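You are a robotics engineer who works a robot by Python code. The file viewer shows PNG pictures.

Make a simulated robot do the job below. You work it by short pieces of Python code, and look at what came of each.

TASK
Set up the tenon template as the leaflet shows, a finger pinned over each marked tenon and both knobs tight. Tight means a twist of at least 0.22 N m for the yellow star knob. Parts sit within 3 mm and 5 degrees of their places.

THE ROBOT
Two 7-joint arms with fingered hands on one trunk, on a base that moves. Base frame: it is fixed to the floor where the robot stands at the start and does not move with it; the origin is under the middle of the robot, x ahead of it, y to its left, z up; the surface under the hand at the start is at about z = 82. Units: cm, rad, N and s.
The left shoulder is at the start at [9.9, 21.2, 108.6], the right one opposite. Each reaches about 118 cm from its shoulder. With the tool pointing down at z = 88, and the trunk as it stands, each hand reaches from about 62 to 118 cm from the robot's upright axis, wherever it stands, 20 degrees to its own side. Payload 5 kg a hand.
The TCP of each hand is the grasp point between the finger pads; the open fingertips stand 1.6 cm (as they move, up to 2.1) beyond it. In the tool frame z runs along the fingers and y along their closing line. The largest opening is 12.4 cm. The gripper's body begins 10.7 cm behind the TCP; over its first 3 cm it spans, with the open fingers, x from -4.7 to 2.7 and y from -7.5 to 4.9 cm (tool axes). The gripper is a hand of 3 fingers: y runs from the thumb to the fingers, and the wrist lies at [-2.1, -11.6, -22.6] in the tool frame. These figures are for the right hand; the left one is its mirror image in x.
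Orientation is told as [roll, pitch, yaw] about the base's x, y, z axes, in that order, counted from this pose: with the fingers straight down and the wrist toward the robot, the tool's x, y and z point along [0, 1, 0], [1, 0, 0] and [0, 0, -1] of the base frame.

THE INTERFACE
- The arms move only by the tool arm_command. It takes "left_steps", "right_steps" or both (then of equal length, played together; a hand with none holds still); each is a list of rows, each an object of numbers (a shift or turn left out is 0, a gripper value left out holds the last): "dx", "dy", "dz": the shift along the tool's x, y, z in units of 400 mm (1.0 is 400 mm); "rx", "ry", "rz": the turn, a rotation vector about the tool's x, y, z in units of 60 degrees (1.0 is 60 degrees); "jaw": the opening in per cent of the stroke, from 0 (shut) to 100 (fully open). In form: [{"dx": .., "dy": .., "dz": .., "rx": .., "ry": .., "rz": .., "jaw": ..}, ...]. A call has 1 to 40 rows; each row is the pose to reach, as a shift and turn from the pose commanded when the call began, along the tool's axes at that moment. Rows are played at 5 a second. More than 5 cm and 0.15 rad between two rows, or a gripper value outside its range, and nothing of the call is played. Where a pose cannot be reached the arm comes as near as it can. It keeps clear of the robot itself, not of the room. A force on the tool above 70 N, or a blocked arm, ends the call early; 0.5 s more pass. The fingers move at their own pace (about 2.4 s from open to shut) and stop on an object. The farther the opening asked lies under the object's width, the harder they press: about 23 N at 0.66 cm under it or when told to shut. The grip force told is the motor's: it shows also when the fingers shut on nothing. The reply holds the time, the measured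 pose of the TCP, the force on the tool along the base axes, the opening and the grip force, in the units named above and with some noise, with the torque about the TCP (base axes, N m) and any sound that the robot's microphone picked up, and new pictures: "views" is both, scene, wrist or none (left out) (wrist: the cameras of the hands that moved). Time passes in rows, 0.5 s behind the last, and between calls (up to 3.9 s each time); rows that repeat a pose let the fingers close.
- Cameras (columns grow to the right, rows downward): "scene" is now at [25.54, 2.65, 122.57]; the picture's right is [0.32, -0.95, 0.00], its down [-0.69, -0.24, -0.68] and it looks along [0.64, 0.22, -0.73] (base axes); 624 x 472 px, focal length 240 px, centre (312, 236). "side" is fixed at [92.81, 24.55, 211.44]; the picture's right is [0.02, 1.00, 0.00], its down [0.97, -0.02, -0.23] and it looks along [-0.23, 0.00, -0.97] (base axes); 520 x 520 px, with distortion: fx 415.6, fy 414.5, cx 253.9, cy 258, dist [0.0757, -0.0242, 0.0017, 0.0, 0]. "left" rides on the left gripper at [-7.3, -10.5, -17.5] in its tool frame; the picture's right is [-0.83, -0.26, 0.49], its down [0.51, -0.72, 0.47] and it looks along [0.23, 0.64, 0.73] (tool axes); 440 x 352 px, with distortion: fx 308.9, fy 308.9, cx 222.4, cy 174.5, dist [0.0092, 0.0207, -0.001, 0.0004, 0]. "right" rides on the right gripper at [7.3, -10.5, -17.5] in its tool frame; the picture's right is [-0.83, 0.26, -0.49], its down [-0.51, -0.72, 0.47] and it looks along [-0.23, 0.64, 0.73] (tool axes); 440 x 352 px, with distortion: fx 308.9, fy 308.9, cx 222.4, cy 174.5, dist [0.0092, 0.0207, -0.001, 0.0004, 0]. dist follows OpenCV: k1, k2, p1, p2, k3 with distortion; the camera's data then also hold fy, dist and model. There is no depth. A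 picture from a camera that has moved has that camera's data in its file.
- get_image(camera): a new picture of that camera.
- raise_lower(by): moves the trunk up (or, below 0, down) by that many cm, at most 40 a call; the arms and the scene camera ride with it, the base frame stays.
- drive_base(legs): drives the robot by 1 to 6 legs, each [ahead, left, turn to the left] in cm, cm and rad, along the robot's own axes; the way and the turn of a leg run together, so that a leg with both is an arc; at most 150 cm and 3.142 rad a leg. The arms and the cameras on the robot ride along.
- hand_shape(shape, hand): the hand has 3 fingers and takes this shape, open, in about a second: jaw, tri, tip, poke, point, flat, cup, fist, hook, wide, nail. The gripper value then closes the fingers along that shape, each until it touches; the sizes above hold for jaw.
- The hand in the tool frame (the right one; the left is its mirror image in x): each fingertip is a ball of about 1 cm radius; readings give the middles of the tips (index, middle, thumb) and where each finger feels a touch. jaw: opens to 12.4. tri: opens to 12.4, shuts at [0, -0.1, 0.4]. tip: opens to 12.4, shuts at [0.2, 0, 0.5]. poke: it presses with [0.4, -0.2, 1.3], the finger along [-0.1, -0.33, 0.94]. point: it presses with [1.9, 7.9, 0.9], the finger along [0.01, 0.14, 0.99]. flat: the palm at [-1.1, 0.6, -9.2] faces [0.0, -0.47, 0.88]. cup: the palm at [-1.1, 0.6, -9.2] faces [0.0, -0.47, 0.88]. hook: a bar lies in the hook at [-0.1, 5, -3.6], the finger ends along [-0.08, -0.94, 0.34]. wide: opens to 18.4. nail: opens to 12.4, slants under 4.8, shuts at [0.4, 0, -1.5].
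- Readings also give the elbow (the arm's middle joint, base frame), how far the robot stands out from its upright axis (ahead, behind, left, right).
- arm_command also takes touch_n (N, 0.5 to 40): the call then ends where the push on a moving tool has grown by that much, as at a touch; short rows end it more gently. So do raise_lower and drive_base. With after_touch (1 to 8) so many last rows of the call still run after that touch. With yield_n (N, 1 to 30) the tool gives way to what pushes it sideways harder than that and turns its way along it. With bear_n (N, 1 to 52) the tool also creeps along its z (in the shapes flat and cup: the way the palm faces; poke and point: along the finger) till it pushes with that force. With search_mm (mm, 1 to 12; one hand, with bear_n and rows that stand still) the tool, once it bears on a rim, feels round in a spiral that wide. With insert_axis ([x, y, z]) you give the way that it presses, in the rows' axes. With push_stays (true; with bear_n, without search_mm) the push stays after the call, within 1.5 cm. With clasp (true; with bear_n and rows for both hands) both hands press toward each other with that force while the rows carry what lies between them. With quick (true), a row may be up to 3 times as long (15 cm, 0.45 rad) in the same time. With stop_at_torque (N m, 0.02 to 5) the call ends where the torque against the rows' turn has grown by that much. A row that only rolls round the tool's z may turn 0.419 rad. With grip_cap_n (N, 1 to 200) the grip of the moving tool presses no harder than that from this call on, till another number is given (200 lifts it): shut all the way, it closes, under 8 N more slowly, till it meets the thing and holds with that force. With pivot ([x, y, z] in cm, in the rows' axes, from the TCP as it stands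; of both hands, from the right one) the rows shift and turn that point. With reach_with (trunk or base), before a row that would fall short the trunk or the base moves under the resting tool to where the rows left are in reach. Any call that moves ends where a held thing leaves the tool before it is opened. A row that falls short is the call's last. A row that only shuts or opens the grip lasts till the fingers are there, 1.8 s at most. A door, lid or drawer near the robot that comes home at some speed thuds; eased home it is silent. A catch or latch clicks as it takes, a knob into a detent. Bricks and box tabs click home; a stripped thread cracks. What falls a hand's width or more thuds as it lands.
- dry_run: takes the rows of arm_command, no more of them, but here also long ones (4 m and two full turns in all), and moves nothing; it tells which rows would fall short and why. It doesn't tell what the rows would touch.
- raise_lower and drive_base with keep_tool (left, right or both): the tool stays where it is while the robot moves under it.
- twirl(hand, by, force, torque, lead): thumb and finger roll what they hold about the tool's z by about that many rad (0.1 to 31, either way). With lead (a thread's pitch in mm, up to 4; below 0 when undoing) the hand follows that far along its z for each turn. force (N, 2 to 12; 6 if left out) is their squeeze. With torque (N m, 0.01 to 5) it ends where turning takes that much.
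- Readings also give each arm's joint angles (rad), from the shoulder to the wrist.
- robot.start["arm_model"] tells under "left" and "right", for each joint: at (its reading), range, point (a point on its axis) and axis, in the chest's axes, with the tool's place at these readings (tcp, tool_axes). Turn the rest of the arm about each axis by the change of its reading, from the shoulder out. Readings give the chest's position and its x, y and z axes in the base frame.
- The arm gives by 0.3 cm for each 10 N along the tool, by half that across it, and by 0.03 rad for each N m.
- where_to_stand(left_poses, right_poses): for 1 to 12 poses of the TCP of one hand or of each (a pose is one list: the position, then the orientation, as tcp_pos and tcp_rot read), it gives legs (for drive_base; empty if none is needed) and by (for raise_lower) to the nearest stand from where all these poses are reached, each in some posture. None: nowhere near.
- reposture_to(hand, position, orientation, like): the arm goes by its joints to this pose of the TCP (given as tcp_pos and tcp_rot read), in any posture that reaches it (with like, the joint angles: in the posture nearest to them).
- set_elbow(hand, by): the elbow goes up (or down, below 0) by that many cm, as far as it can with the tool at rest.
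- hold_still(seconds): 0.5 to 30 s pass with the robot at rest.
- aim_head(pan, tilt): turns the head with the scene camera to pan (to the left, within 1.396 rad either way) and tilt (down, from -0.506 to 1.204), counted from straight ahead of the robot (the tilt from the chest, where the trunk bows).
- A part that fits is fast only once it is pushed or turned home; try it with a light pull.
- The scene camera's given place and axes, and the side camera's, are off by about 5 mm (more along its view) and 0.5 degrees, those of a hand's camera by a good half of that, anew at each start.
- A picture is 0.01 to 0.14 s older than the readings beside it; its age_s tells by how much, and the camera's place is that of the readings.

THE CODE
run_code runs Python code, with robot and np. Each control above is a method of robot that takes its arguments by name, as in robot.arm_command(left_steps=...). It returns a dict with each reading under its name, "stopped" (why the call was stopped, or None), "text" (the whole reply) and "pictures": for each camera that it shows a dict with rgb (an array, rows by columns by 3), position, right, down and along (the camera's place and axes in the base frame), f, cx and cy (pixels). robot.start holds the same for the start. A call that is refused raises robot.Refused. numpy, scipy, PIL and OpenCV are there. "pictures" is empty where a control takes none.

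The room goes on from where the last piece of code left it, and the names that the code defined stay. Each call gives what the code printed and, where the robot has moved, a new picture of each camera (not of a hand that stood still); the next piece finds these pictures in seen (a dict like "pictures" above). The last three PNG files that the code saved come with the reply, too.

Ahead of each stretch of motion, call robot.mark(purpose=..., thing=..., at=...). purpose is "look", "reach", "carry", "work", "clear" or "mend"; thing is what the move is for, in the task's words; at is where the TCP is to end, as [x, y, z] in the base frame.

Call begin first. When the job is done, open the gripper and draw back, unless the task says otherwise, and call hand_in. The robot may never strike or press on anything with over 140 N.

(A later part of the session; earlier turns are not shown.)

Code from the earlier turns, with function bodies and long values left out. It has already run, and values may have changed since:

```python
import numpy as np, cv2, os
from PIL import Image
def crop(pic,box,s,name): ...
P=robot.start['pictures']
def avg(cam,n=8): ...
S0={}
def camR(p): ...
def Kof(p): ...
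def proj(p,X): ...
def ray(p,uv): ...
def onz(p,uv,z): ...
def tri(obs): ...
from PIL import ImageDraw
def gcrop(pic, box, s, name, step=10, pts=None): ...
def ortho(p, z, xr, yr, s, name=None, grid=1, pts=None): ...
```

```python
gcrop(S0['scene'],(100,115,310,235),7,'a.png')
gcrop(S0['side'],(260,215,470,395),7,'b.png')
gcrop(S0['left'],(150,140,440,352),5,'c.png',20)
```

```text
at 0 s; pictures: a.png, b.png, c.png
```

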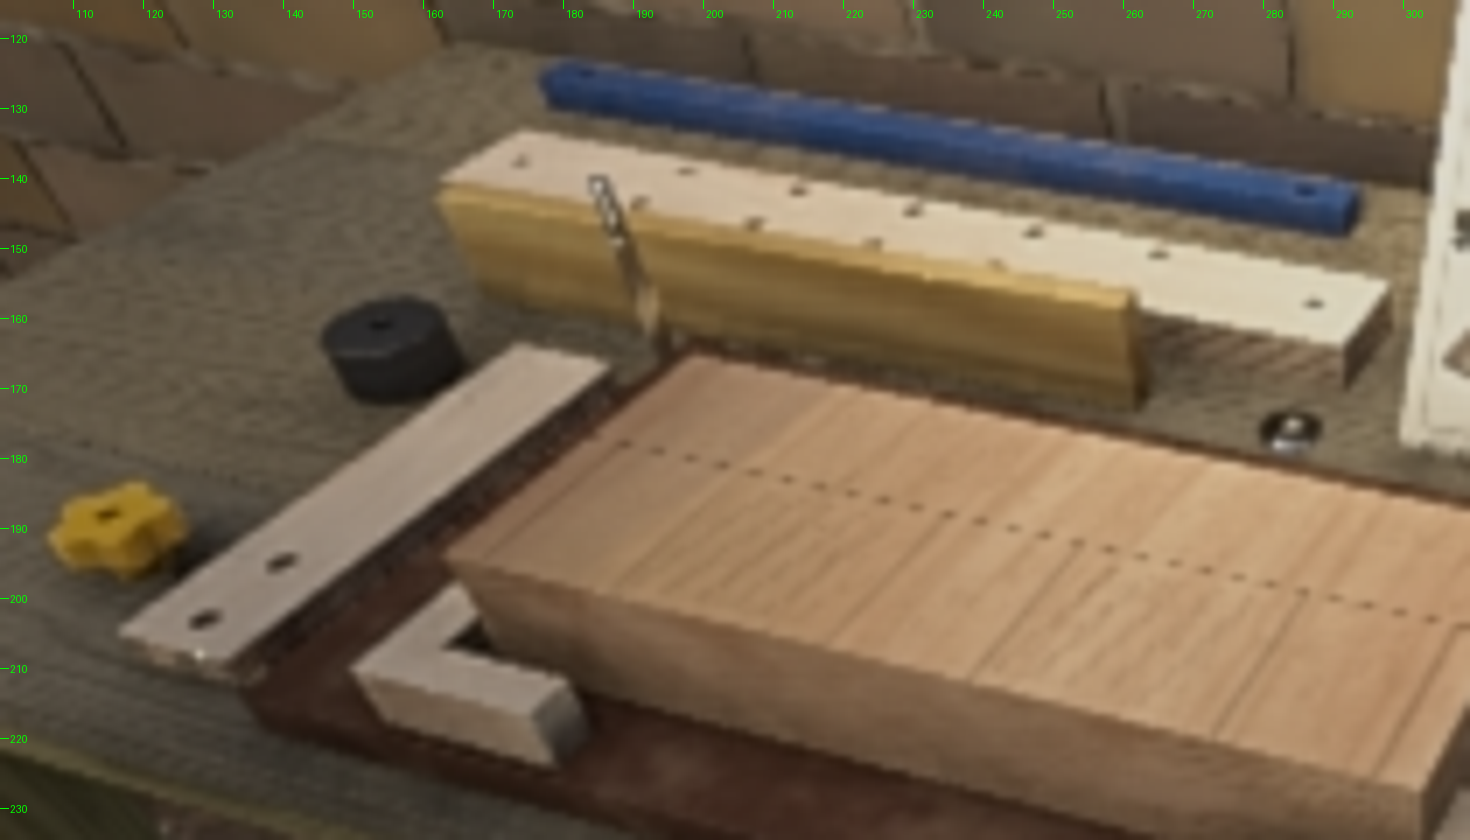

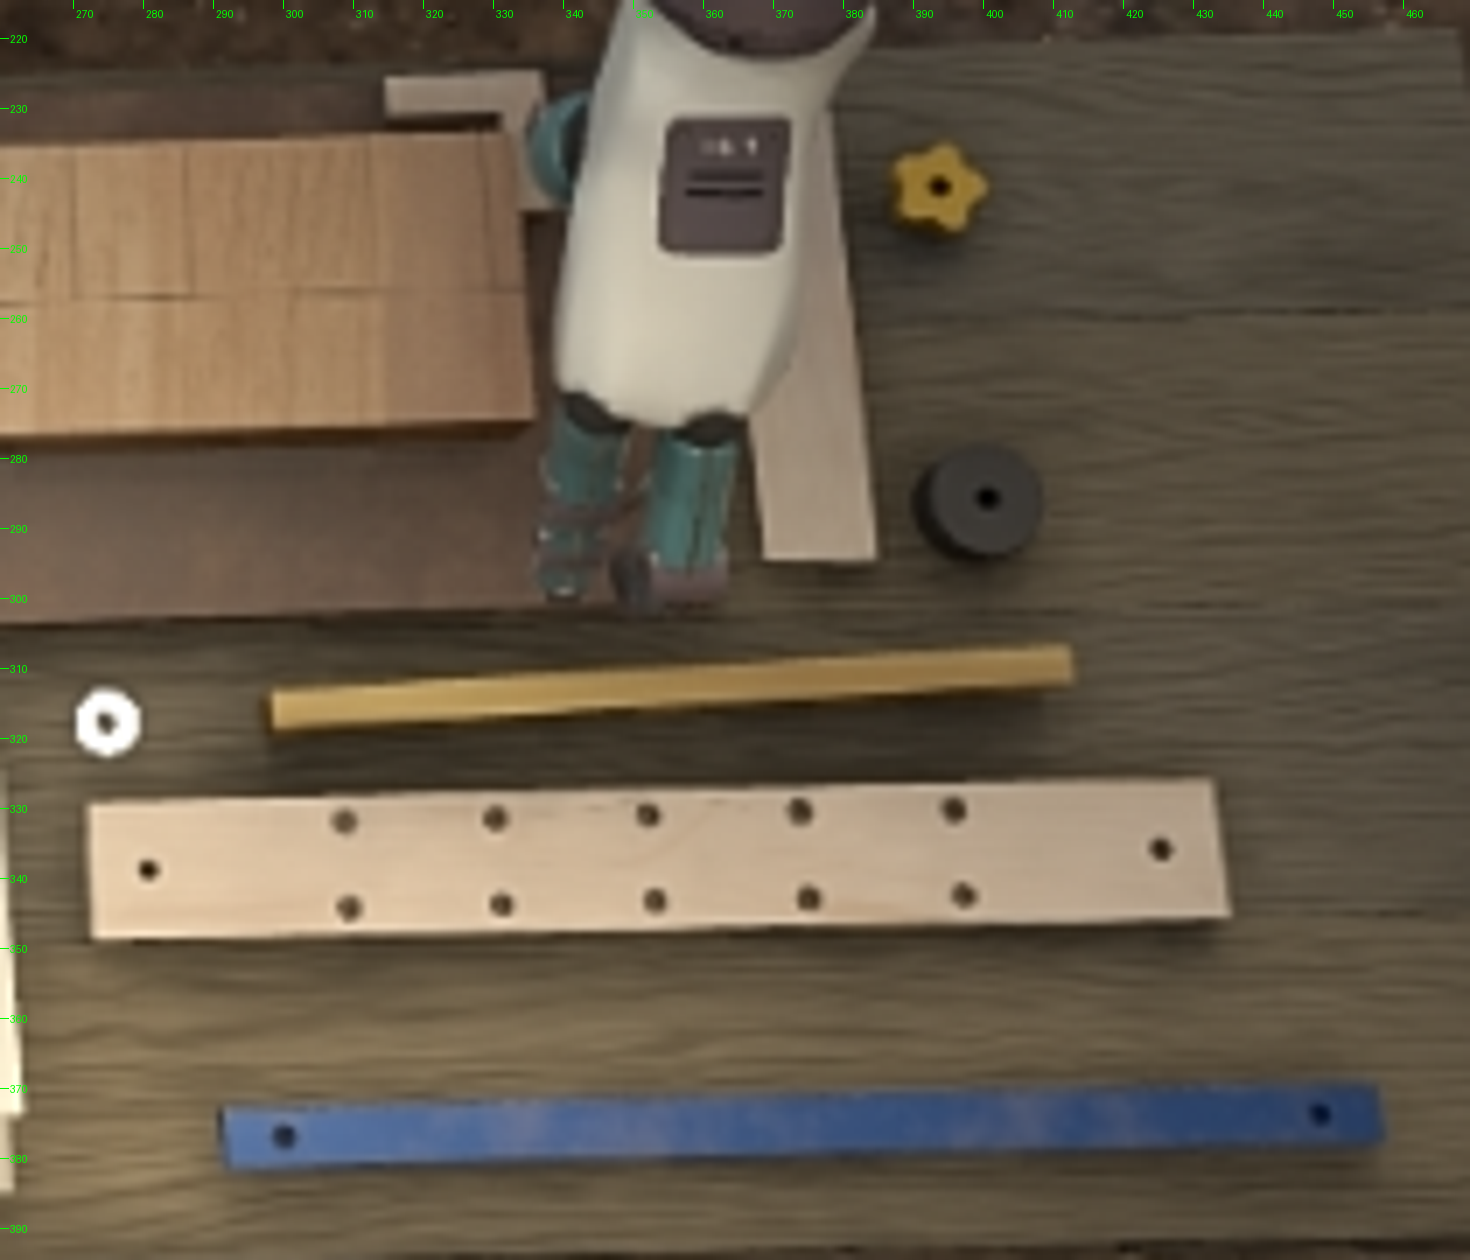

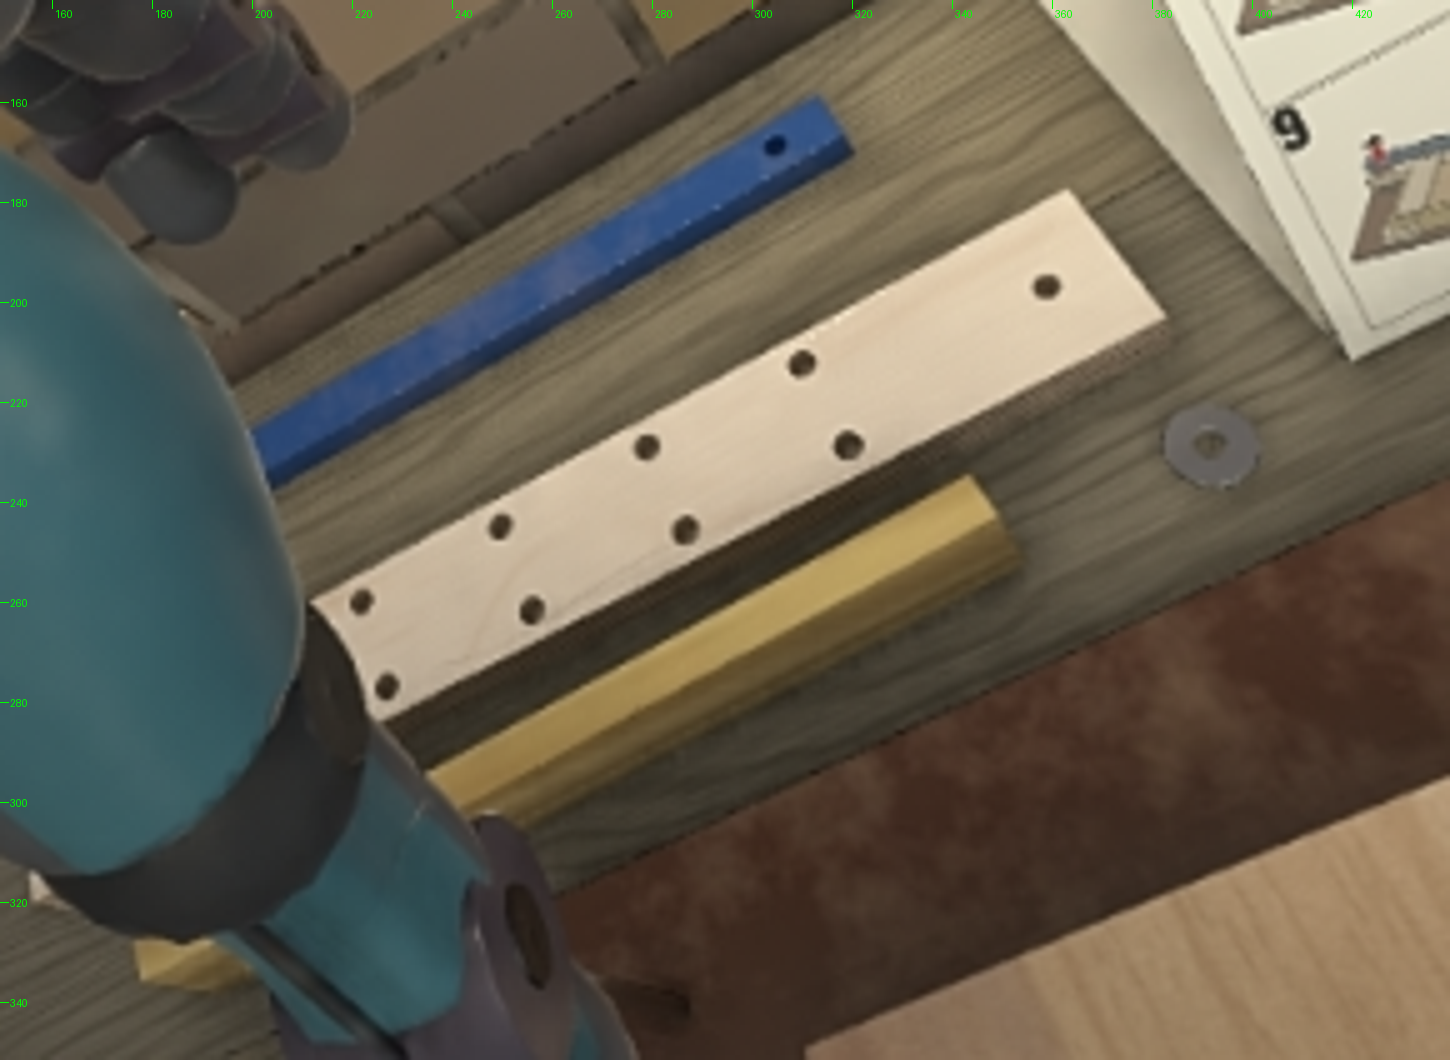

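```python
gcrop(S0['scene'],(230,155,380,280),9,'a.png')
gcrop(S0['side'],(190,215,350,330),9,'b.png')
gcrop(S0['scene'],(300,55,505,165),7.5,'c.png',20)
```

```text
at 0 s; pictures: a.png, b.png, c.png
```

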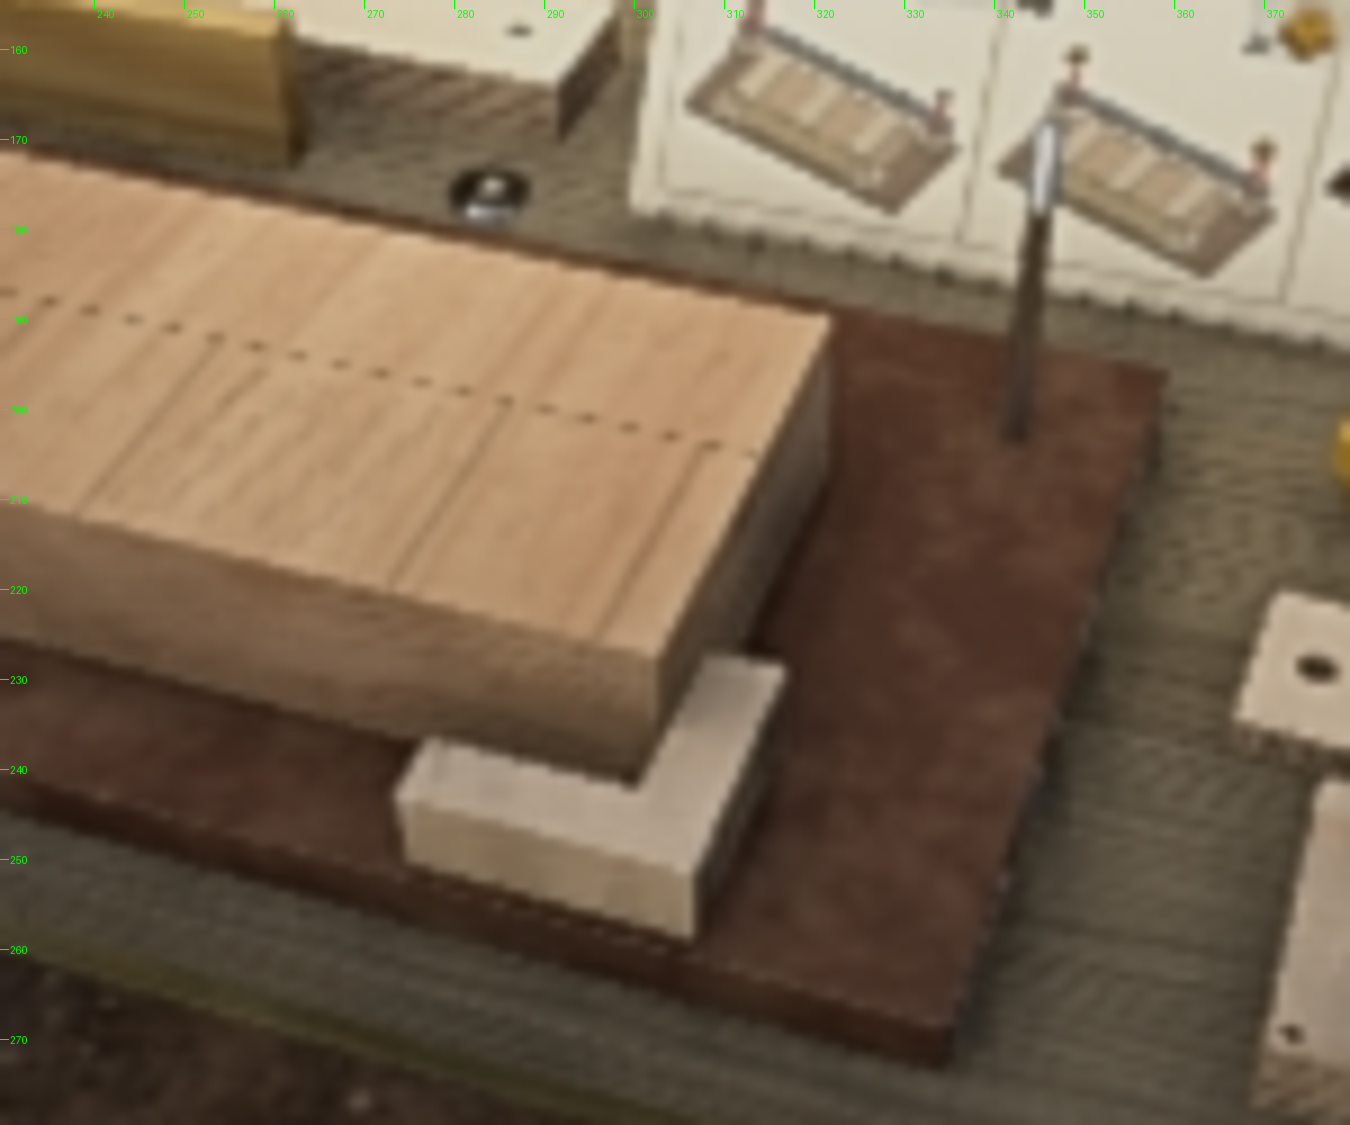

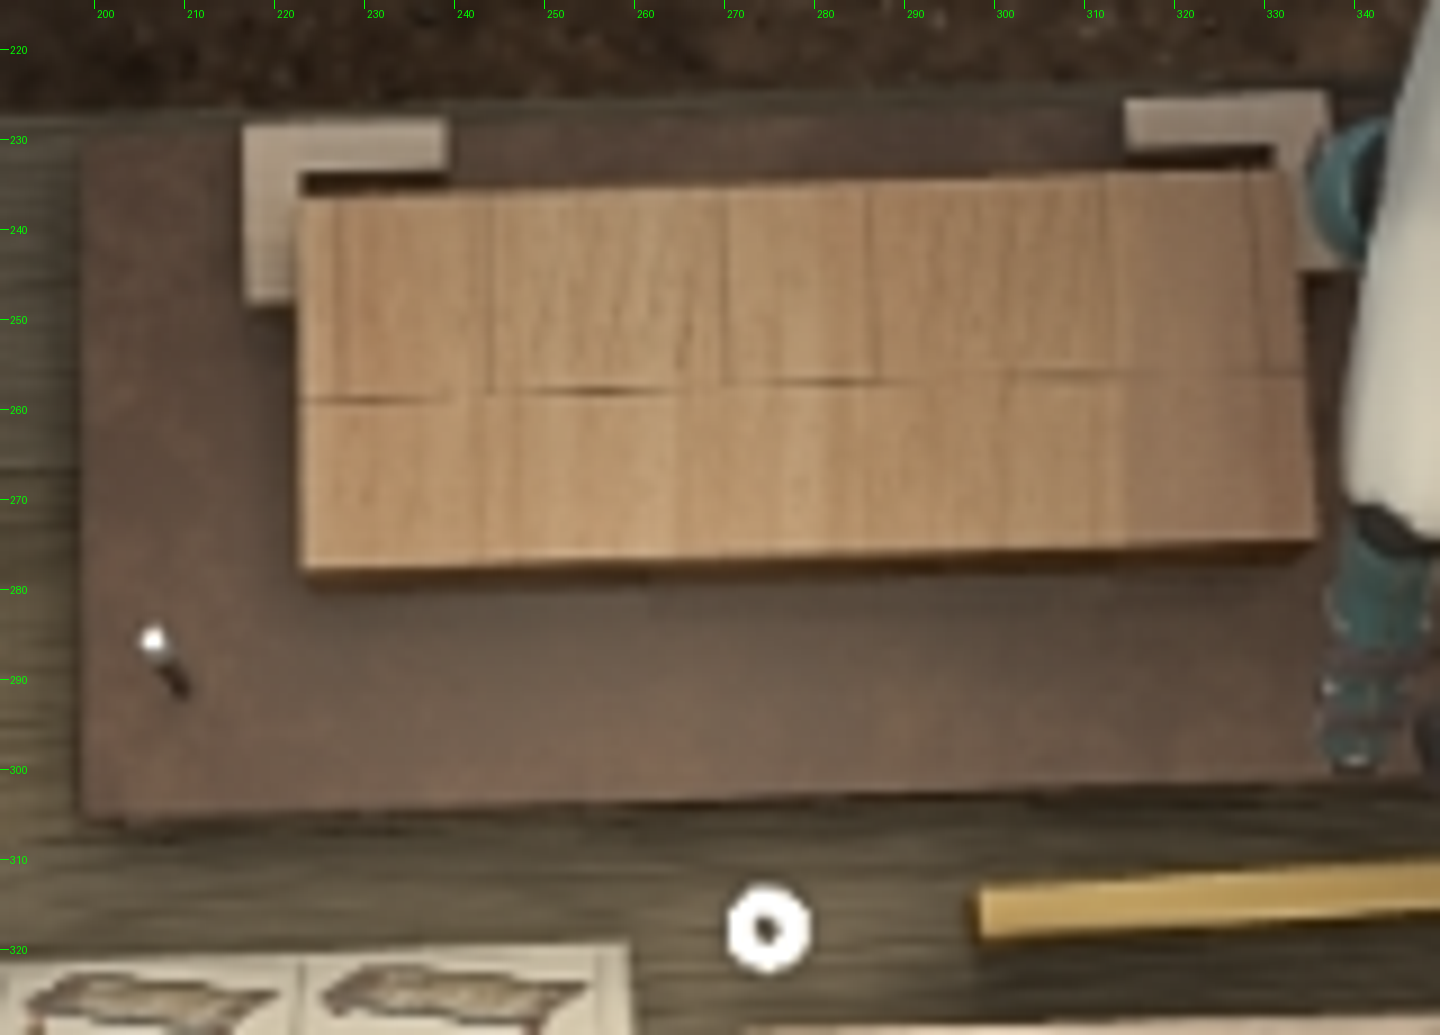

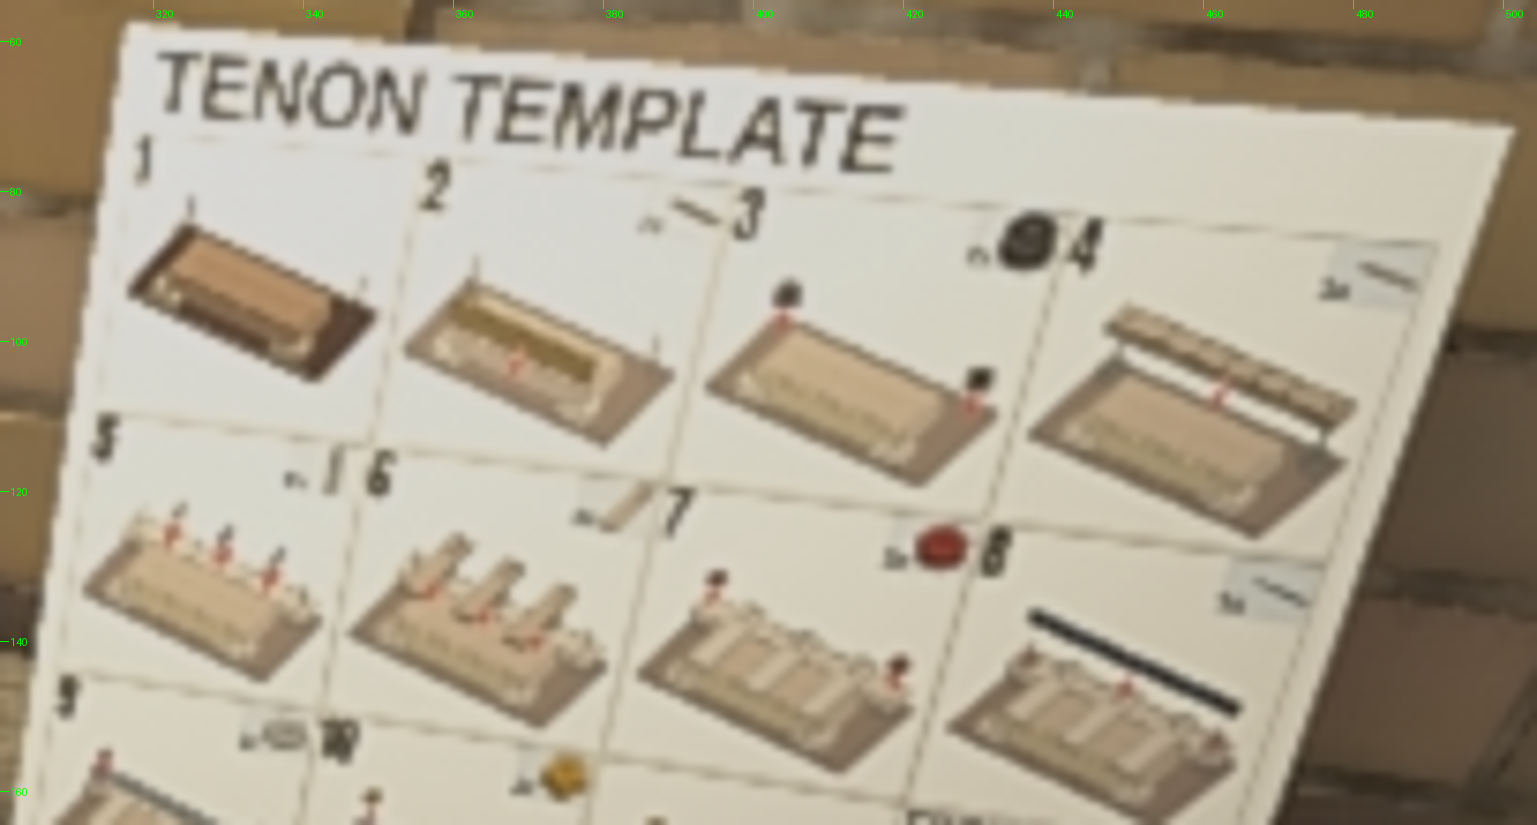

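```python
from scipy.optimize import least_squares
from scipy.spatial.transform import Rotation as Rot
OBS=[]
def add(cam,b,s,d):
    for k,(x,y) in d.items(): OBS.append((cam,k,(b[0]+x/s-.5,b[1]+y/s-.5)))
add('scene',(355,160),7,dict(knobR=(229,312),redA=(461,357),washR=(646,412),redB=(830,111),fA1=(149,485),fA2=(261,514),fAfl=(118,424),fAnl=(85,522),fAfr=(799,597),fAnr=(806,714),fB1=(957,503),fB2=(940,430),fBfl=(810,162),fBfr=(948,184),fBnr=(1055,551),fBnl=(877,512),blackR=(1075,643),pf0=(235,573),pf1=(397,606),pf2=(568,648),pn0=(217,685),pn1=(390,726),pn2=(571,773)))
add('side',(70,225),7,dict(knobR=(736,522),redA=(554,573),washR=(409,589),redB=(192,1099),fA1=(773,346),fA2=(692,345),fAnl=(811,293),fAfl=(808,399),fAnr=(343,285),fAfr=(334,397),fB1=(201,531),fB2=(196,613),fBnr=(145,496),fBnl=(261,493),fBfr=(111,993),blackR=(168,372),pn0=(703,94),pn1=(603,97),pn2=(502,100),pf0=(701,189),pf1=(600,192),pf2=(499,197)))
add('right',(0,110),5,dict(knobR=(253,262),redA=(546,379),washR=(731,484),redB=(1111,168),fA2=(132,561),fAfl=(12,383),fAfr=(724,773),fAnr=(637,938),fB1=(952,676),fB2=(986,581),fBnl=(867,683),fBnr=(1006,750),fBfl=(1057,222),blackR=(934,892),pf1=(102,820),pf2=(301,905),pn2=(166,1118)))
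add('scene',(100,115),7,dict(knobL=(108,515),blackL=(379,325),fCfl=(517,342),fCfr=(610,364),barL=(520,162),barR=(1314,303),bf4=(686,171),bf3=(798,191),bf2=(913,211),bf1=(1034,232),bf0=(1159,254),bn4=(640,203),bn3=(754,223),bn2=(873,243),barfr=(1390,285),barnr=(1344,343),blueL=(585,72),blueR=(1305,190),washL=(1291,429),stRn=(1133,305),wpnl=(444,553),wpfl=(695,353),LLnl=(352,668),LLnr=(531,712),LLin=(441,648),LLir=(568,680)))
add('side',(260,215),7,dict(knobL=(939,186),blackL=(987,497),fCfl=(877,560),fCfr=(764,558),barR=(148,869),barL=(1160,849),bn0=(344,821),bn1=(495,818),bn2=(647,815),bn3=(799,811),bn4=(953,809),bf0=(349,908),bf1=(501,905),bf2=(655,901),bf3=(809,898),bf4=(963,895),barnr=(88,803),barfr=(92,939),blueR=(284,1136),blueL=(1320,1113),washL=(107,721),stRn=(271,691),stRf=(273,730)))
add('left',(150,140),5,dict(barR=(1046,286),bf0=(802,363),bf1=(646,446),bf2=(500,526),bf3=(361,601),bn0=(848,444),bn1=(685,529),bn2=(532,610),bn3=(386,686),barfr=(1069,189),barnr=(1166,316),blueR=(775,146),washL=(1210,442),stRf=(971,475),stRn=(998,518),wpfl=(806,1045)))
add('scene',(230,155),9,dict(studRt=(1047,124),studRb=(1015,438),wpfr=(831,317),wpnr=(660,655),LRnr=(697,875),LRnl=(396,795),LRfr=(785,667),LRin=(638,789),basefr=(1168,373),basenr=(952,1027)))
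add('side',(190,215),9,dict(studRt=(153,639),studRb=(183,692),wpnr=(299,199),wpfr=(301,569),wpnl=(1284,169),wpfl=(1318,539),LRnr=(243,125),LRnl=(446,119),LRin=(301,173),LRfr=(245,304),LLnr=(1125,99),LLnl=(1327,91),LLin=(1272,144),LLir=(1127,149),basefr=(81,817),basenr=(82,140)))
def adj(p,v):
    q=dict(p); R=Rot.from_rotvec(v[3:6]).as_matrix()
    q['position']=np.array(p['position'])+v[:3]
    M=camR(p); U,_,Vt=np.linalg.svd(M); M=U@Vt
    q['right'],q['down'],q['along']=M@R.T
    return q
def BA(cams,OBS,sig,pp=0):
    names=sorted({k for c,k,u in OBS}); cn=list(cams)
    X0=np.array([tri([(cams[c],u) for c,k2,u in OBS if k2==k])[0] for k in names])
    def res(x):
        cs={c:adj(cams[c],x[6*i:6*i+6]) for i,c in enumerate(cn)}; X=x[6*len(cn):].reshape(-1,3); r=[]
        for c in cn:
            o=[(names.index(k),u) for c2,k,u in OBS if c2==c]
            r.append(((proj(cs[c],X[[i for i,u in o]])-pp-np.array([u for i,u in o]))/0.35).ravel())
        for i,c in enumerate(cn): r.append(x[6*i:6*i+6]/np.repeat(sig[c],3))
        return np.concatenate(r)
    s=least_squares(res,np.r_[np.zeros(6*len(cn)),X0.ravel()],loss='soft_l1')
    x=s.x; print('cost',s.cost,len(s.fun))
    for i,c in enumerate(cn): print(c,x[6*i:6*i+3],np.degrees(x[6*i+3:6*i+6]))
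    return {c:adj(cams[c],x[6*i:6*i+6]) for i,c in enumerate(cn)},dict(zip(names,x[6*len(cn):].reshape(-1,3)))
sig=dict(scene=(.4,.007),side=(.5,.007),left=(.2,.004),right=(.2,.004))
C0,PT=BA(S0,OBS,sig,0.5)
C0,PT=BA(S0,OBS,sig,0)
for k,v in PT.items(): print(k,v,[ (c,np.round(proj(C0[c],v)[0]-u,1).tolist()) for c,k2,u in OBS if k2==k])
```

```text
cost 23.825431036773075 330
scene [ 0.35  0.73 -0.54] [ 0.15 -0.27  0.26]
side [-0.03 -0.1  -0.2 ] [ 0.02  0.19 -0.15]
left [ 0.05  0.08 -0.05] [ 0.23  0.06 -0.01]
right [-0.13 -0.22  0.28] [-0.17 -0.02  0.11]
cost 24.36111340855225 330
scene [ 0.36  0.64 -0.61] [ 0.21 -0.3   0.23]
side [-0.    0.03 -0.23] [ 0.05  0.13 -0.13]
left [ 0.04  0.07 -0.06] [0.25 0.07 0.  ]
right [-0.12 -0.25  0.33] [-0.15 -0.02  0.07]
LLin [54.87 49.66 86.49] [('scene', [0.1, -0.0]), ('side', [0.1, -0.1])]
LLir [54.92 44.64 86.48] [('scene', [0.1, -0.0]), ('side', [0.1, -0.1])]
LLnl [53.07 51.62 86.54] [('scene', [-0.1, 0.0]), ('side', [-0.1, 0.1])]
LLnr [53.19 44.6  86.58] [('scene', [-0.1, 0.0]), ('side', [-0.1, 0.1])]
LRfr [59.78 13.99 86.44] [('scene', [0.1, 0.0]), ('side', [0.2, -0.1])]
LRin [55.12 15.9  86.42] [('scene', [0.0, 0.0]), ('side', [0.0, -0.0])]
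LRnl [53.27 20.92 86.36] [('scene', [-0.1, 0.0]), ('side', [-0.1, 0.1])]
LRnr [53.3  13.86 86.33] [('scene', [-0.0, -0.0]), ('side', [-0.0, 0.0])]
barL [87.59 75.41 84.82] [('scene', [0.1, -0.0]), ('side', [0.1, -0.1])]
barR [87.72 32.78 84.74] [('scene', [0.1, -0.0]), ('side', [0.0, 0.0]), ('left', [0.0, 0.0])]
barfr [90.57 30.28 84.62] [('scene', [0.2, -0.2]), ('side', [-0.0, 0.1]), ('left', [-0.0, 0.2])]
barnr [84.87 30.29 84.76] [('scene', [-0.3, 0.1]), ('side', [-0.1, -0.0]), ('left', [-0.0, -0.1])]
basefr [77.07  8.13 83.93] [('scene', [0.0, 0.0]), ('side', [0.0, -0.0])]
basenr [52.97  7.96 83.93] [('scene', [-0.0, -0.0]), ('side', [-0.0, 0.0])]
bf0 [89.49 41.21 84.75] [('scene', [0.1, -0.0]), ('side', [-0.0, -0.0]), ('left', [-0.0, 0.0])]
bf1 [89.49 47.68 84.77] [('scene', [0.1, -0.0]), ('side', [0.1, -0.0]), ('left', [0.1, 0.0])]
bf2 [89.43 54.12 84.79] [('scene', [0.1, -0.0]), ('side', [0.0, -0.0]), ('left', [-0.0, 0.0])]
bf3 [89.43 60.56 84.79] [('scene', [0.0, -0.0]), ('side', [-0.1, 0.0]), ('left', [-0.1, 0.0])]
bf4 [89.39 66.99 84.83] [('scene', [-0.0, 0.0]), ('side', [-0.0, 0.0])]
blackL [72.5  69.82 85.02] [('scene', [-0.0, 0.0]), ('side', [-0.0, 0.0])]
blackR [ 67.8  -23.81  84.72] [('scene', [-0.1, -0.1]), ('side', [0.0, 0.1]), ('right', [0.0, 0.1])]
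blueL [98.34 80.6  84.42] [('scene', [-0.1, 0.0]), ('side', [-0.1, 0.1])]
blueR [98.69 38.03 84.14] [('scene', [-0.0, -0.0]), ('side', [-0.0, 0.0]), ('left', [0.0, 0.0])]
bn0 [85.88 41.18 84.9 ] [('side', [-0.1, -0.0]), ('left', [-0.0, 0.0])]
bn1 [85.88 47.63 84.87] [('side', [0.0, -0.0]), ('left', [0.0, -0.0])]
bn2 [85.85 54.05 84.87] [('scene', [-0.1, 0.1]), ('side', [-0.1, -0.1]), ('left', [-0.1, -0.1])]
bn3 [85.82 60.49 84.86] [('scene', [-0.1, -0.0]), ('side', [-0.0, 0.0]), ('left', [0.0, -0.0])]
bn4 [85.84 66.96 84.82] [('scene', [-0.1, 0.0]), ('side', [-0.1, 0.1])]
fA1 [67.02  2.22 83.36] [('scene', [0.1, 0.0]), ('side', [0.1, -0.0])]
fA2 [66.89 -1.34 83.38] [('scene', [-0.0, -0.1]), ('side', [0.2, -0.0]), ('right', [0.1, 0.1])]
fAfl [69.61  3.62 83.32] [('scene', [0.2, 0.1]), ('side', [-0.5, 0.5]), ('right', [-0.2, -0.1])]
fAfr [ 68.74 -17.19  83.22] [('scene', [-0.6, -0.0]), ('side', [-0.3, -0.2]), ('right', [0.1, 0.0])]
fAnl [64.65  3.88 83.41] [('scene', [0.1, 0.0]), ('side', [0.1, -0.0])]
fAnr [ 63.77 -16.92  83.44] [('scene', [-0.2, -0.1]), ('side', [-0.0, 0.0]), ('right', [0.1, 0.1])]
fB1 [ 74.63 -22.42  83.36] [('scene', [0.1, 0.0]), ('side', [0.1, 0.0]), ('right', [-0.0, -0.0])]
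fB2 [ 78.19 -22.36  83.4 ] [('scene', [-0.1, -0.0]), ('side', [0.1, -0.0]), ('right', [0.1, 0.0])]
fBfl [ 93.78 -19.83  83.39] [('scene', [0.0, 0.0]), ('right', [-0.0, -0.0])]
fBfr [ 93.94 -24.78  83.37] [('scene', [-0.1, -0.0]), ('side', [-0.1, -0.0])]
fBnl [ 73.03 -19.89  83.55] [('scene', [0.4, 0.3]), ('side', [0.1, -0.1]), ('right', [-0.1, -0.3])]
fBnr [ 73.13 -24.86  83.55] [('scene', [0.1, -0.2]), ('side', [0.0, 0.3]), ('right', [-0.2, 0.2])]
fCfl [74.95 65.27 83.73] [('scene', [0.1, -0.0]), ('side', [0.1, -0.1])]
fCfr [74.81 60.35 83.67] [('scene', [-0.1, 0.0]), ('side', [-0.1, 0.1])]
knobL [58.35 69.27 84.86] [('scene', [0.0, -0.0]), ('side', [0.0, -0.0])]
knobR [75.07  0.95 84.67] [('scene', [0.0, 0.0]), ('side', [-0.0, -0.0]), ('right', [-0.0, -0.0])]
pf0 [60.59 -0.49 86.84] [('scene', [-0.0, -0.0]), ('side', [-0.0, 0.0])]
pf1 [60.66 -4.86 86.97] [('scene', [0.1, 0.1]), ('side', [0.0, -0.0]), ('right', [-0.0, -0.1])]
pf2 [60.68 -9.27 86.9 ] [('scene', [-0.2, 0.0]), ('side', [-0.0, -0.3]), ('right', [0.1, -0.0])]
pn0 [56.28 -0.5  86.96] [('scene', [-0.1, -0.0]), ('side', [-0.1, 0.0])]
pn1 [56.33 -4.89 87.01] [('scene', [-0.1, -0.0]), ('side', [-0.1, -0.0])]
pn2 [56.28 -9.28 87.02] [('scene', [-0.1, 0.0]), ('side', [-0.0, -0.3]), ('right', [0.1, -0.0])]
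redA [76.93 -7.12 83.38] [('scene', [0.1, -0.0]), ('side', [0.0, 0.1]), ('right', [-0.0, 0.0])]
redB [ 98.3  -21.12  83.16] [('scene', [0.1, 0.3]), ('side', [0.1, -0.1]), ('right', [0.1, -0.2])]
stRf [82.16 38.15 86.99] [('side', [0.0, 0.0]), ('left', [0.0, -0.0])]
stRn [80.51 38.1  87.33] [('scene', [-1.9, 0.3]), ('side', [-0.0, -0.1]), ('left', [0.0, -0.4])]
studRb [72.86 11.57 83.87] [('scene', [0.0, 0.0]), ('side', [0.0, -0.0])]
studRt [72.68 11.63 93.76] [('scene', [0.0, 0.0]), ('side', [0.1, -0.0])]
washL [81.33 31.3  82.6 ] [('scene', [0.0, -0.2]), ('side', [-0.2, 0.3]), ('left', [0.0, 0.3])]
washR [ 77.35 -13.58  82.37] [('scene', [0.1, -0.2]), ('side', [0.2, 0.2]), ('right', [-0.0, 0.2])]
wpfl [69.45 49.68 89.17] [('scene', [-0.1, 0.0]), ('left', [0.0, -0.0]), ('side', [-0.1, 0.1])]
wpfr [69.64 16.04 89.09] [('scene', [0.1, 0.0]), ('side', [0.2, -0.1])]
wpnl [56.54 49.51 89.17] [('scene', [0.2, -0.0]), ('side', [0.2, -0.2])]
wpnr [56.83 15.96 88.97] [('scene', [-0.1, -0.0]), ('side', [-0.1, 0.0])]
at 0 s; pictures: none, as the robot has not moved
```

```python
gcrop(S0['side'],(0,0,520,520),2.6,'a.png',20)
gcrop(S0['scene'],(0,0,624,472),2.4,'b.png',20)
sc,sd=C0['scene'],C0['side']
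print('leaflet TL',tri([(sc,(316.3,57.5)),(sd,(262.5,373))]))
print('leaflet TR',tri([(sc,(501.5,71)),(sd,(84,381))]))
print('leaflet BL',tri([(sc,(299.5,177.5)),(sd,(259,319))]))
print('leaflet BR',tri([(sc,(454,207)),(sd,(121,324))]))
print('table corners',onz(sd,[(84,230),(468,219),(496,388),(72,404)],82.2))
print('feet',onz(sd,[(185,200),(220,200)],3))
ortho(sd,82.2,(48,108),(-32,96),11,'c.png',grid=4)
```

```text
leaflet TL (array([ 96.51,  26.59, 108.73]), [array([-0.1, -0. ]), array([-0.1,  0. ])])
leaflet TR (array([ 96.99, -15.13, 108.62]), [array([-0.5,  0.1]), array([-0.4, -0. ])])
leaflet BL (array([81.6 , 26.49, 82.78]), [array([-0.1, -0. ]), array([-0.1,  0. ])])
leaflet BR (array([ 81.95, -15.33,  82.74]), [array([0.2, 0. ]), array([0.2, 0. ])])
table corners [[ 51.61 -28.77  82.2 ]
 [ 50.85  94.34  82.2 ]
 [102.52  94.56  82.2 ]
 [104.28 -28.09  82.2 ]]
feet [[10.76 -9.89  3.  ]
 [11.16  8.66  3.  ]]
at 0 s; pictures: a.png, b.png, c.png
```

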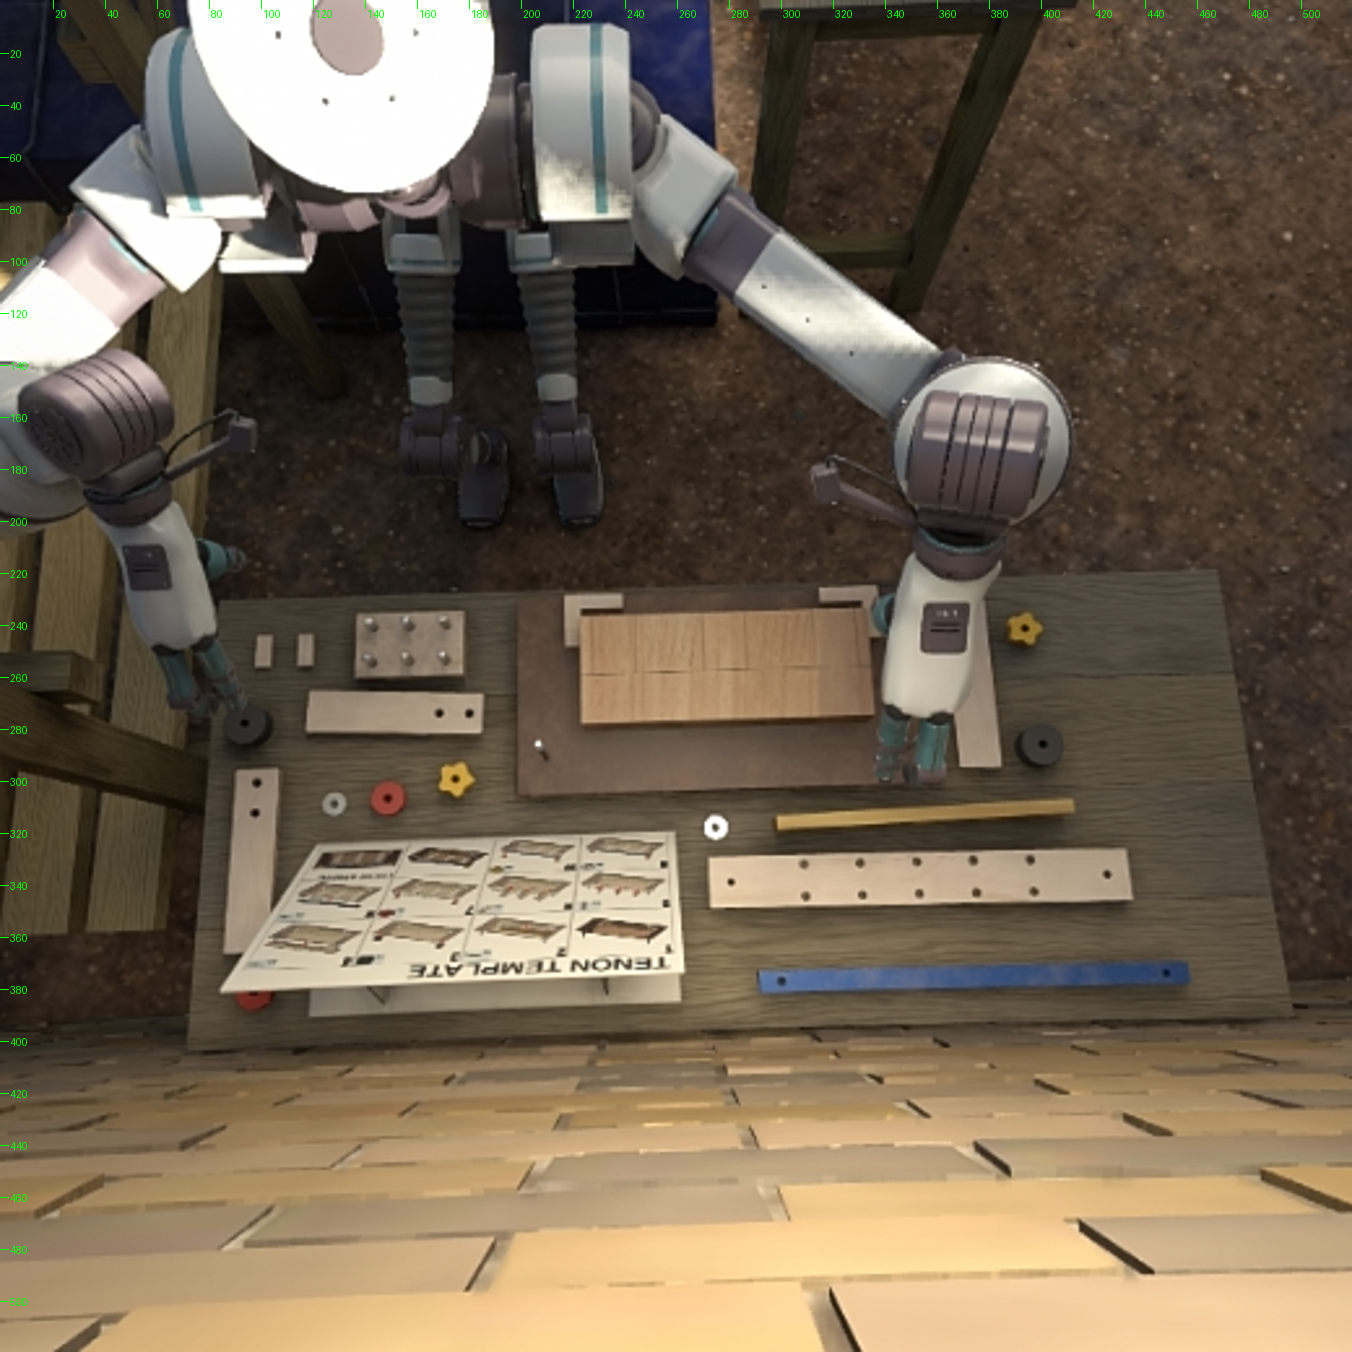

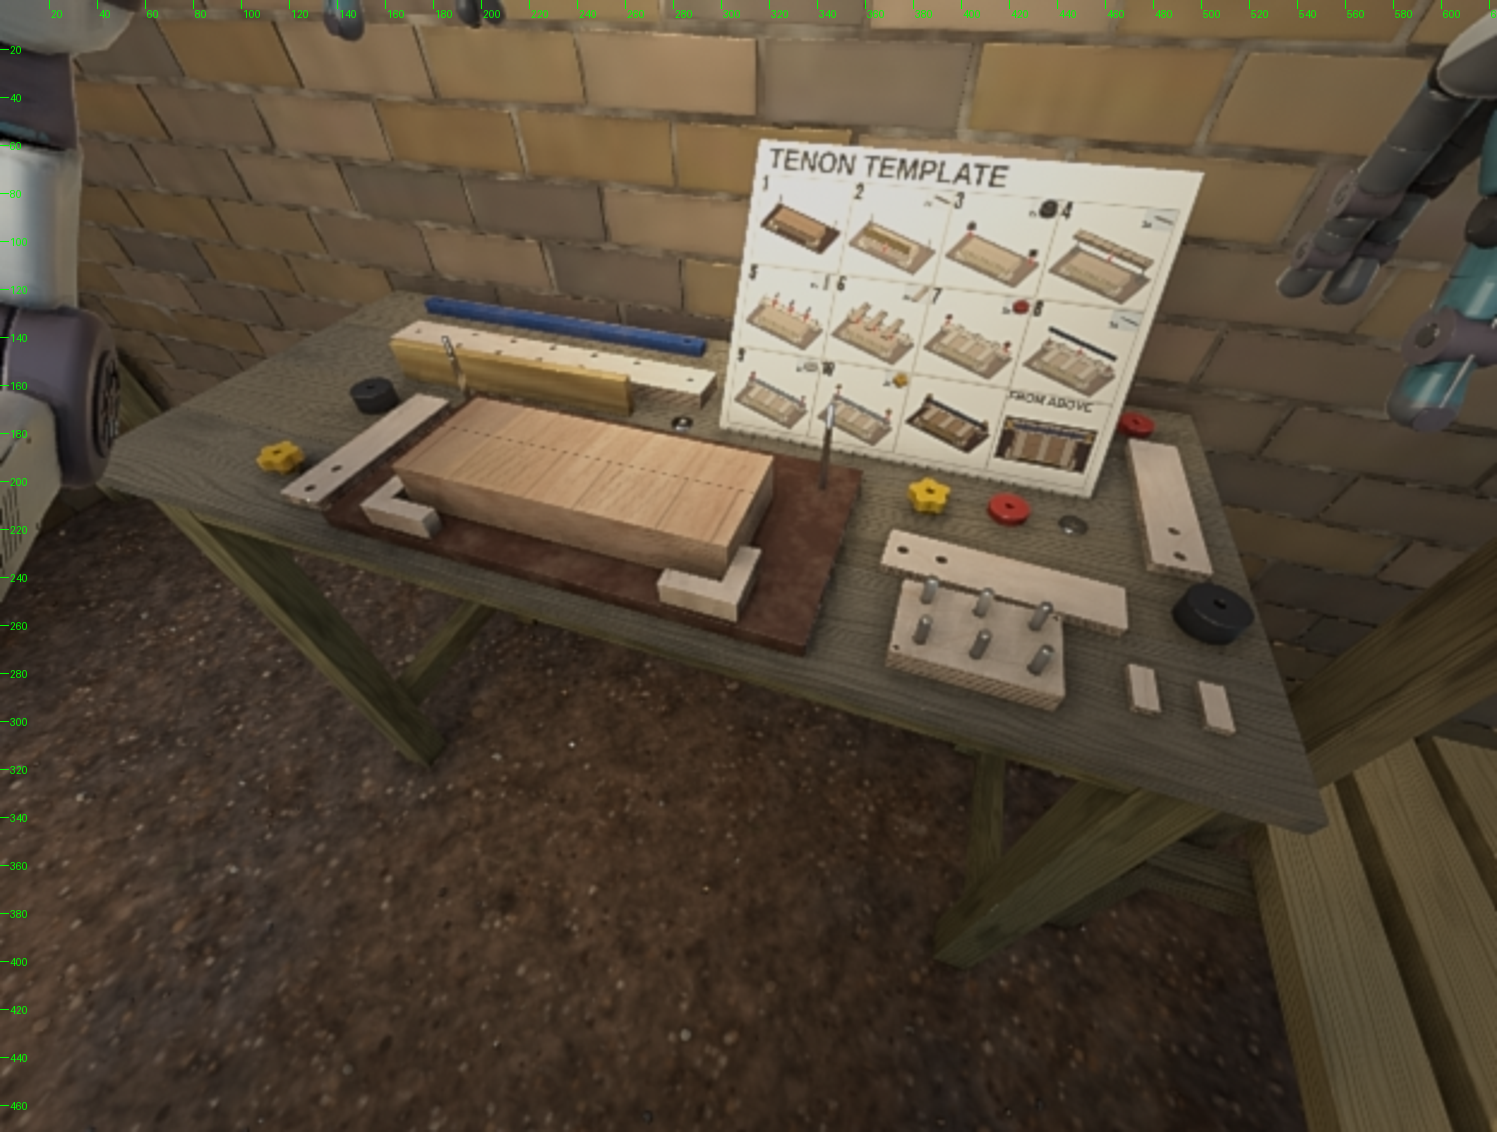

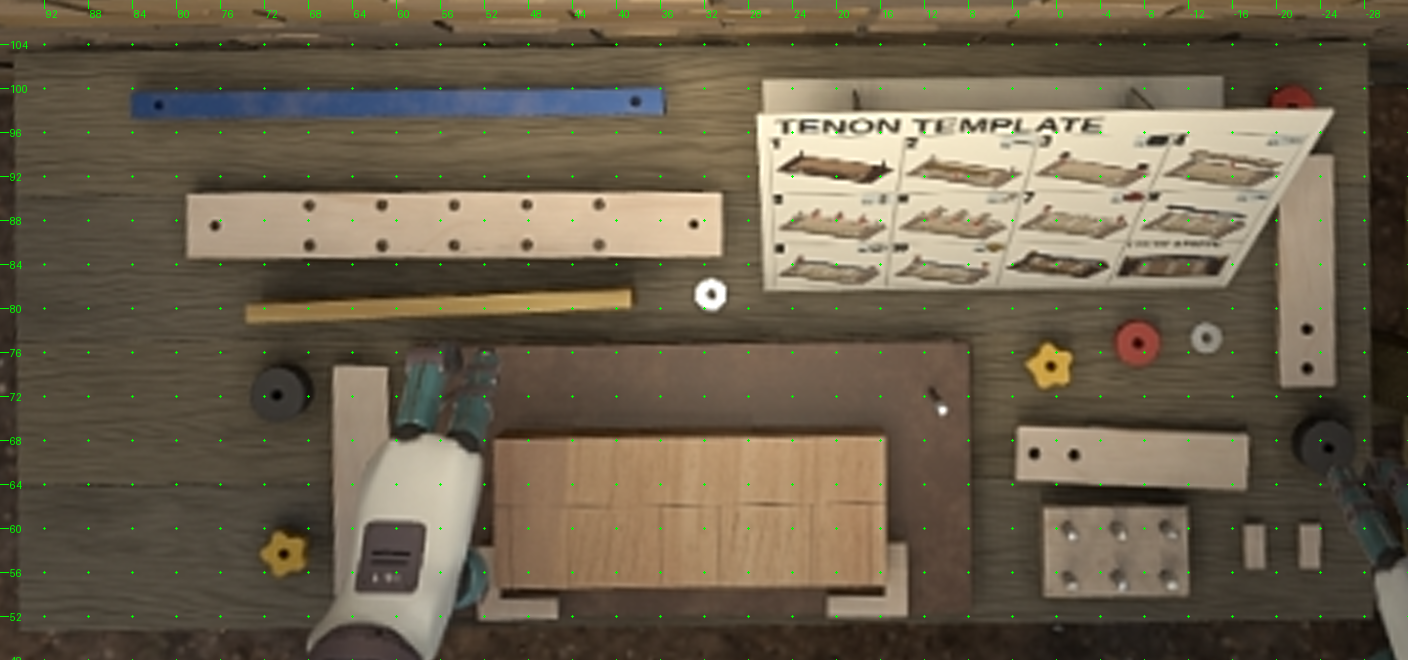

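```python
R0=np.array([[0,1,0],[1,0,0],[0,0,-1.]]).T
def Rt(rpy): return Rot.from_euler('xyz',rpy).as_matrix()@R0
def rpy_of(R): return Rot.from_matrix(R@R0.T).as_euler('xyz')
AM=robot.start['arm_model']
def fk(h,q,chest):
    m=AM[h]; R=np.eye(3); t=np.zeros(3); pts=[]
    for i in range(7):
        a=np.array(m['axis'][i]); a=a/np.linalg.norm(a); p=np.array(m['point'][i])
        pts.append(R@p+t)
        Ri=Rot.from_rotvec(a*(q[i]-m['at'][i])).as_matrix()
        t=R@(p-Ri@p)+t; R=R@Ri
    C,cp=chest
    return C@(R@np.array(m['tcp'])+t)+cp, C@R@np.array(m['tool_axes']).T, np.array(pts)@C.T+cp
def chest_of(r): return np.array(r['chest axes']).T,np.array(r['chest position'])
ch0=chest_of(robot.start)
for h in ['left','right']:
    p,R,pts=fk(h,AM[h]['at'],ch0); print(p,rpy_of(R)); print(pts)
print('stool feet',onz(sd,[(290,122),(349,120),(275,125)],0))
def line2(p1,a1,b1,p2,a2,b2):
    n1=np.cross(*ray(p1,[a1,b1])); n2=np.cross(*ray(p2,[a2,b2]))
    out=[]
    for z in [20,40,60,80,100]:
        A=np.array([n1,n2,[0,0,1]]); out.append(np.linalg.solve(A,[n1@p1['position'],n2@p2['position'],z]))
    return np.array(out)
print(line2(sc,(546,309),(623,250),sd,(78,299),(0,276)))
h=np.pi/2
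Lp=[[80.9,54.7,87,0,0,0],[55.8,32.8,90,0,0,0],[72.5,69.8,83.7,0,0,0],[87.6,54,83.7,0,0,0],[72.7,32.9,90,0,0,0],[62,62.5,83.3,0,0,-h],[68,45.8,90,0,0,h],[98.5,59.3,83.4,0,0,0],[58.3,69.3,84,0,0,0],[66.7,-3,83,0,0,0],[68,33,90,0,0,-h]]
Rp=[[67.8,-23.8,83.7,0,0,0],[72.8,11.6,85,0,0,0],[56.3,-.5,86,0,0,0],[56.3,-9.3,86,0,0,0],[74.5,45.8,90,0,0,0],[80,-22.4,83,0,0,h],[68,20,90,0,0,-h],[98.3,-21.1,83,0,0,.9]]
import time
t=time.time()
print(robot.where_to_stand(left_poses=Lp,right_poses=Rp)['text'],time.time()-t)
print(robot.where_to_stand(left_poses=Lp)['text'])
print(robot.where_to_stand(right_poses=Rp)['text'])
```

```text
[ 73.16  45.02 119.4 ] [0. 0. 0.]
[[  9.94  12.78 108.66]
 [  9.94  21.16 108.66]
 [ 18.57  32.43 106.5 ]
 [ 40.49  57.93 104.51]
 [ 48.83  56.32 116.36]
 [ 61.58  47.16 141.96]
 [ 64.89  47.16 137.56]]
[ 63.29 -16.82 109.07] [-0. -0.  0.]
[[  9.94 -12.81 108.66]
 [  9.94 -21.18 108.66]
 [ 19.8  -31.46 106.87]
 [ 45.   -53.72 104.98]
 [ 49.38 -43.3  114.18]
 [ 51.69 -18.95 131.61]
 [ 55.   -18.95 127.22]]
stool feet [[-35.68  48.11   0.  ]
 [-35.91  81.18   0.  ]
 [-34.05  39.62   0.  ]]
[[ 68.48 -43.35  20.  ]
 [ 68.98 -42.47  40.  ]
 [ 69.48 -41.59  60.  ]
 [ 69.97 -40.72  80.  ]
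 [ 70.47 -39.84 100.  ]]
legs: []
by: 0.0 0.43513989448547363
legs: [[7.5, 0.0, 0.0]]
by: -20.0
legs: []
by: 0.0
at 0 s; pictures: scene, side
```

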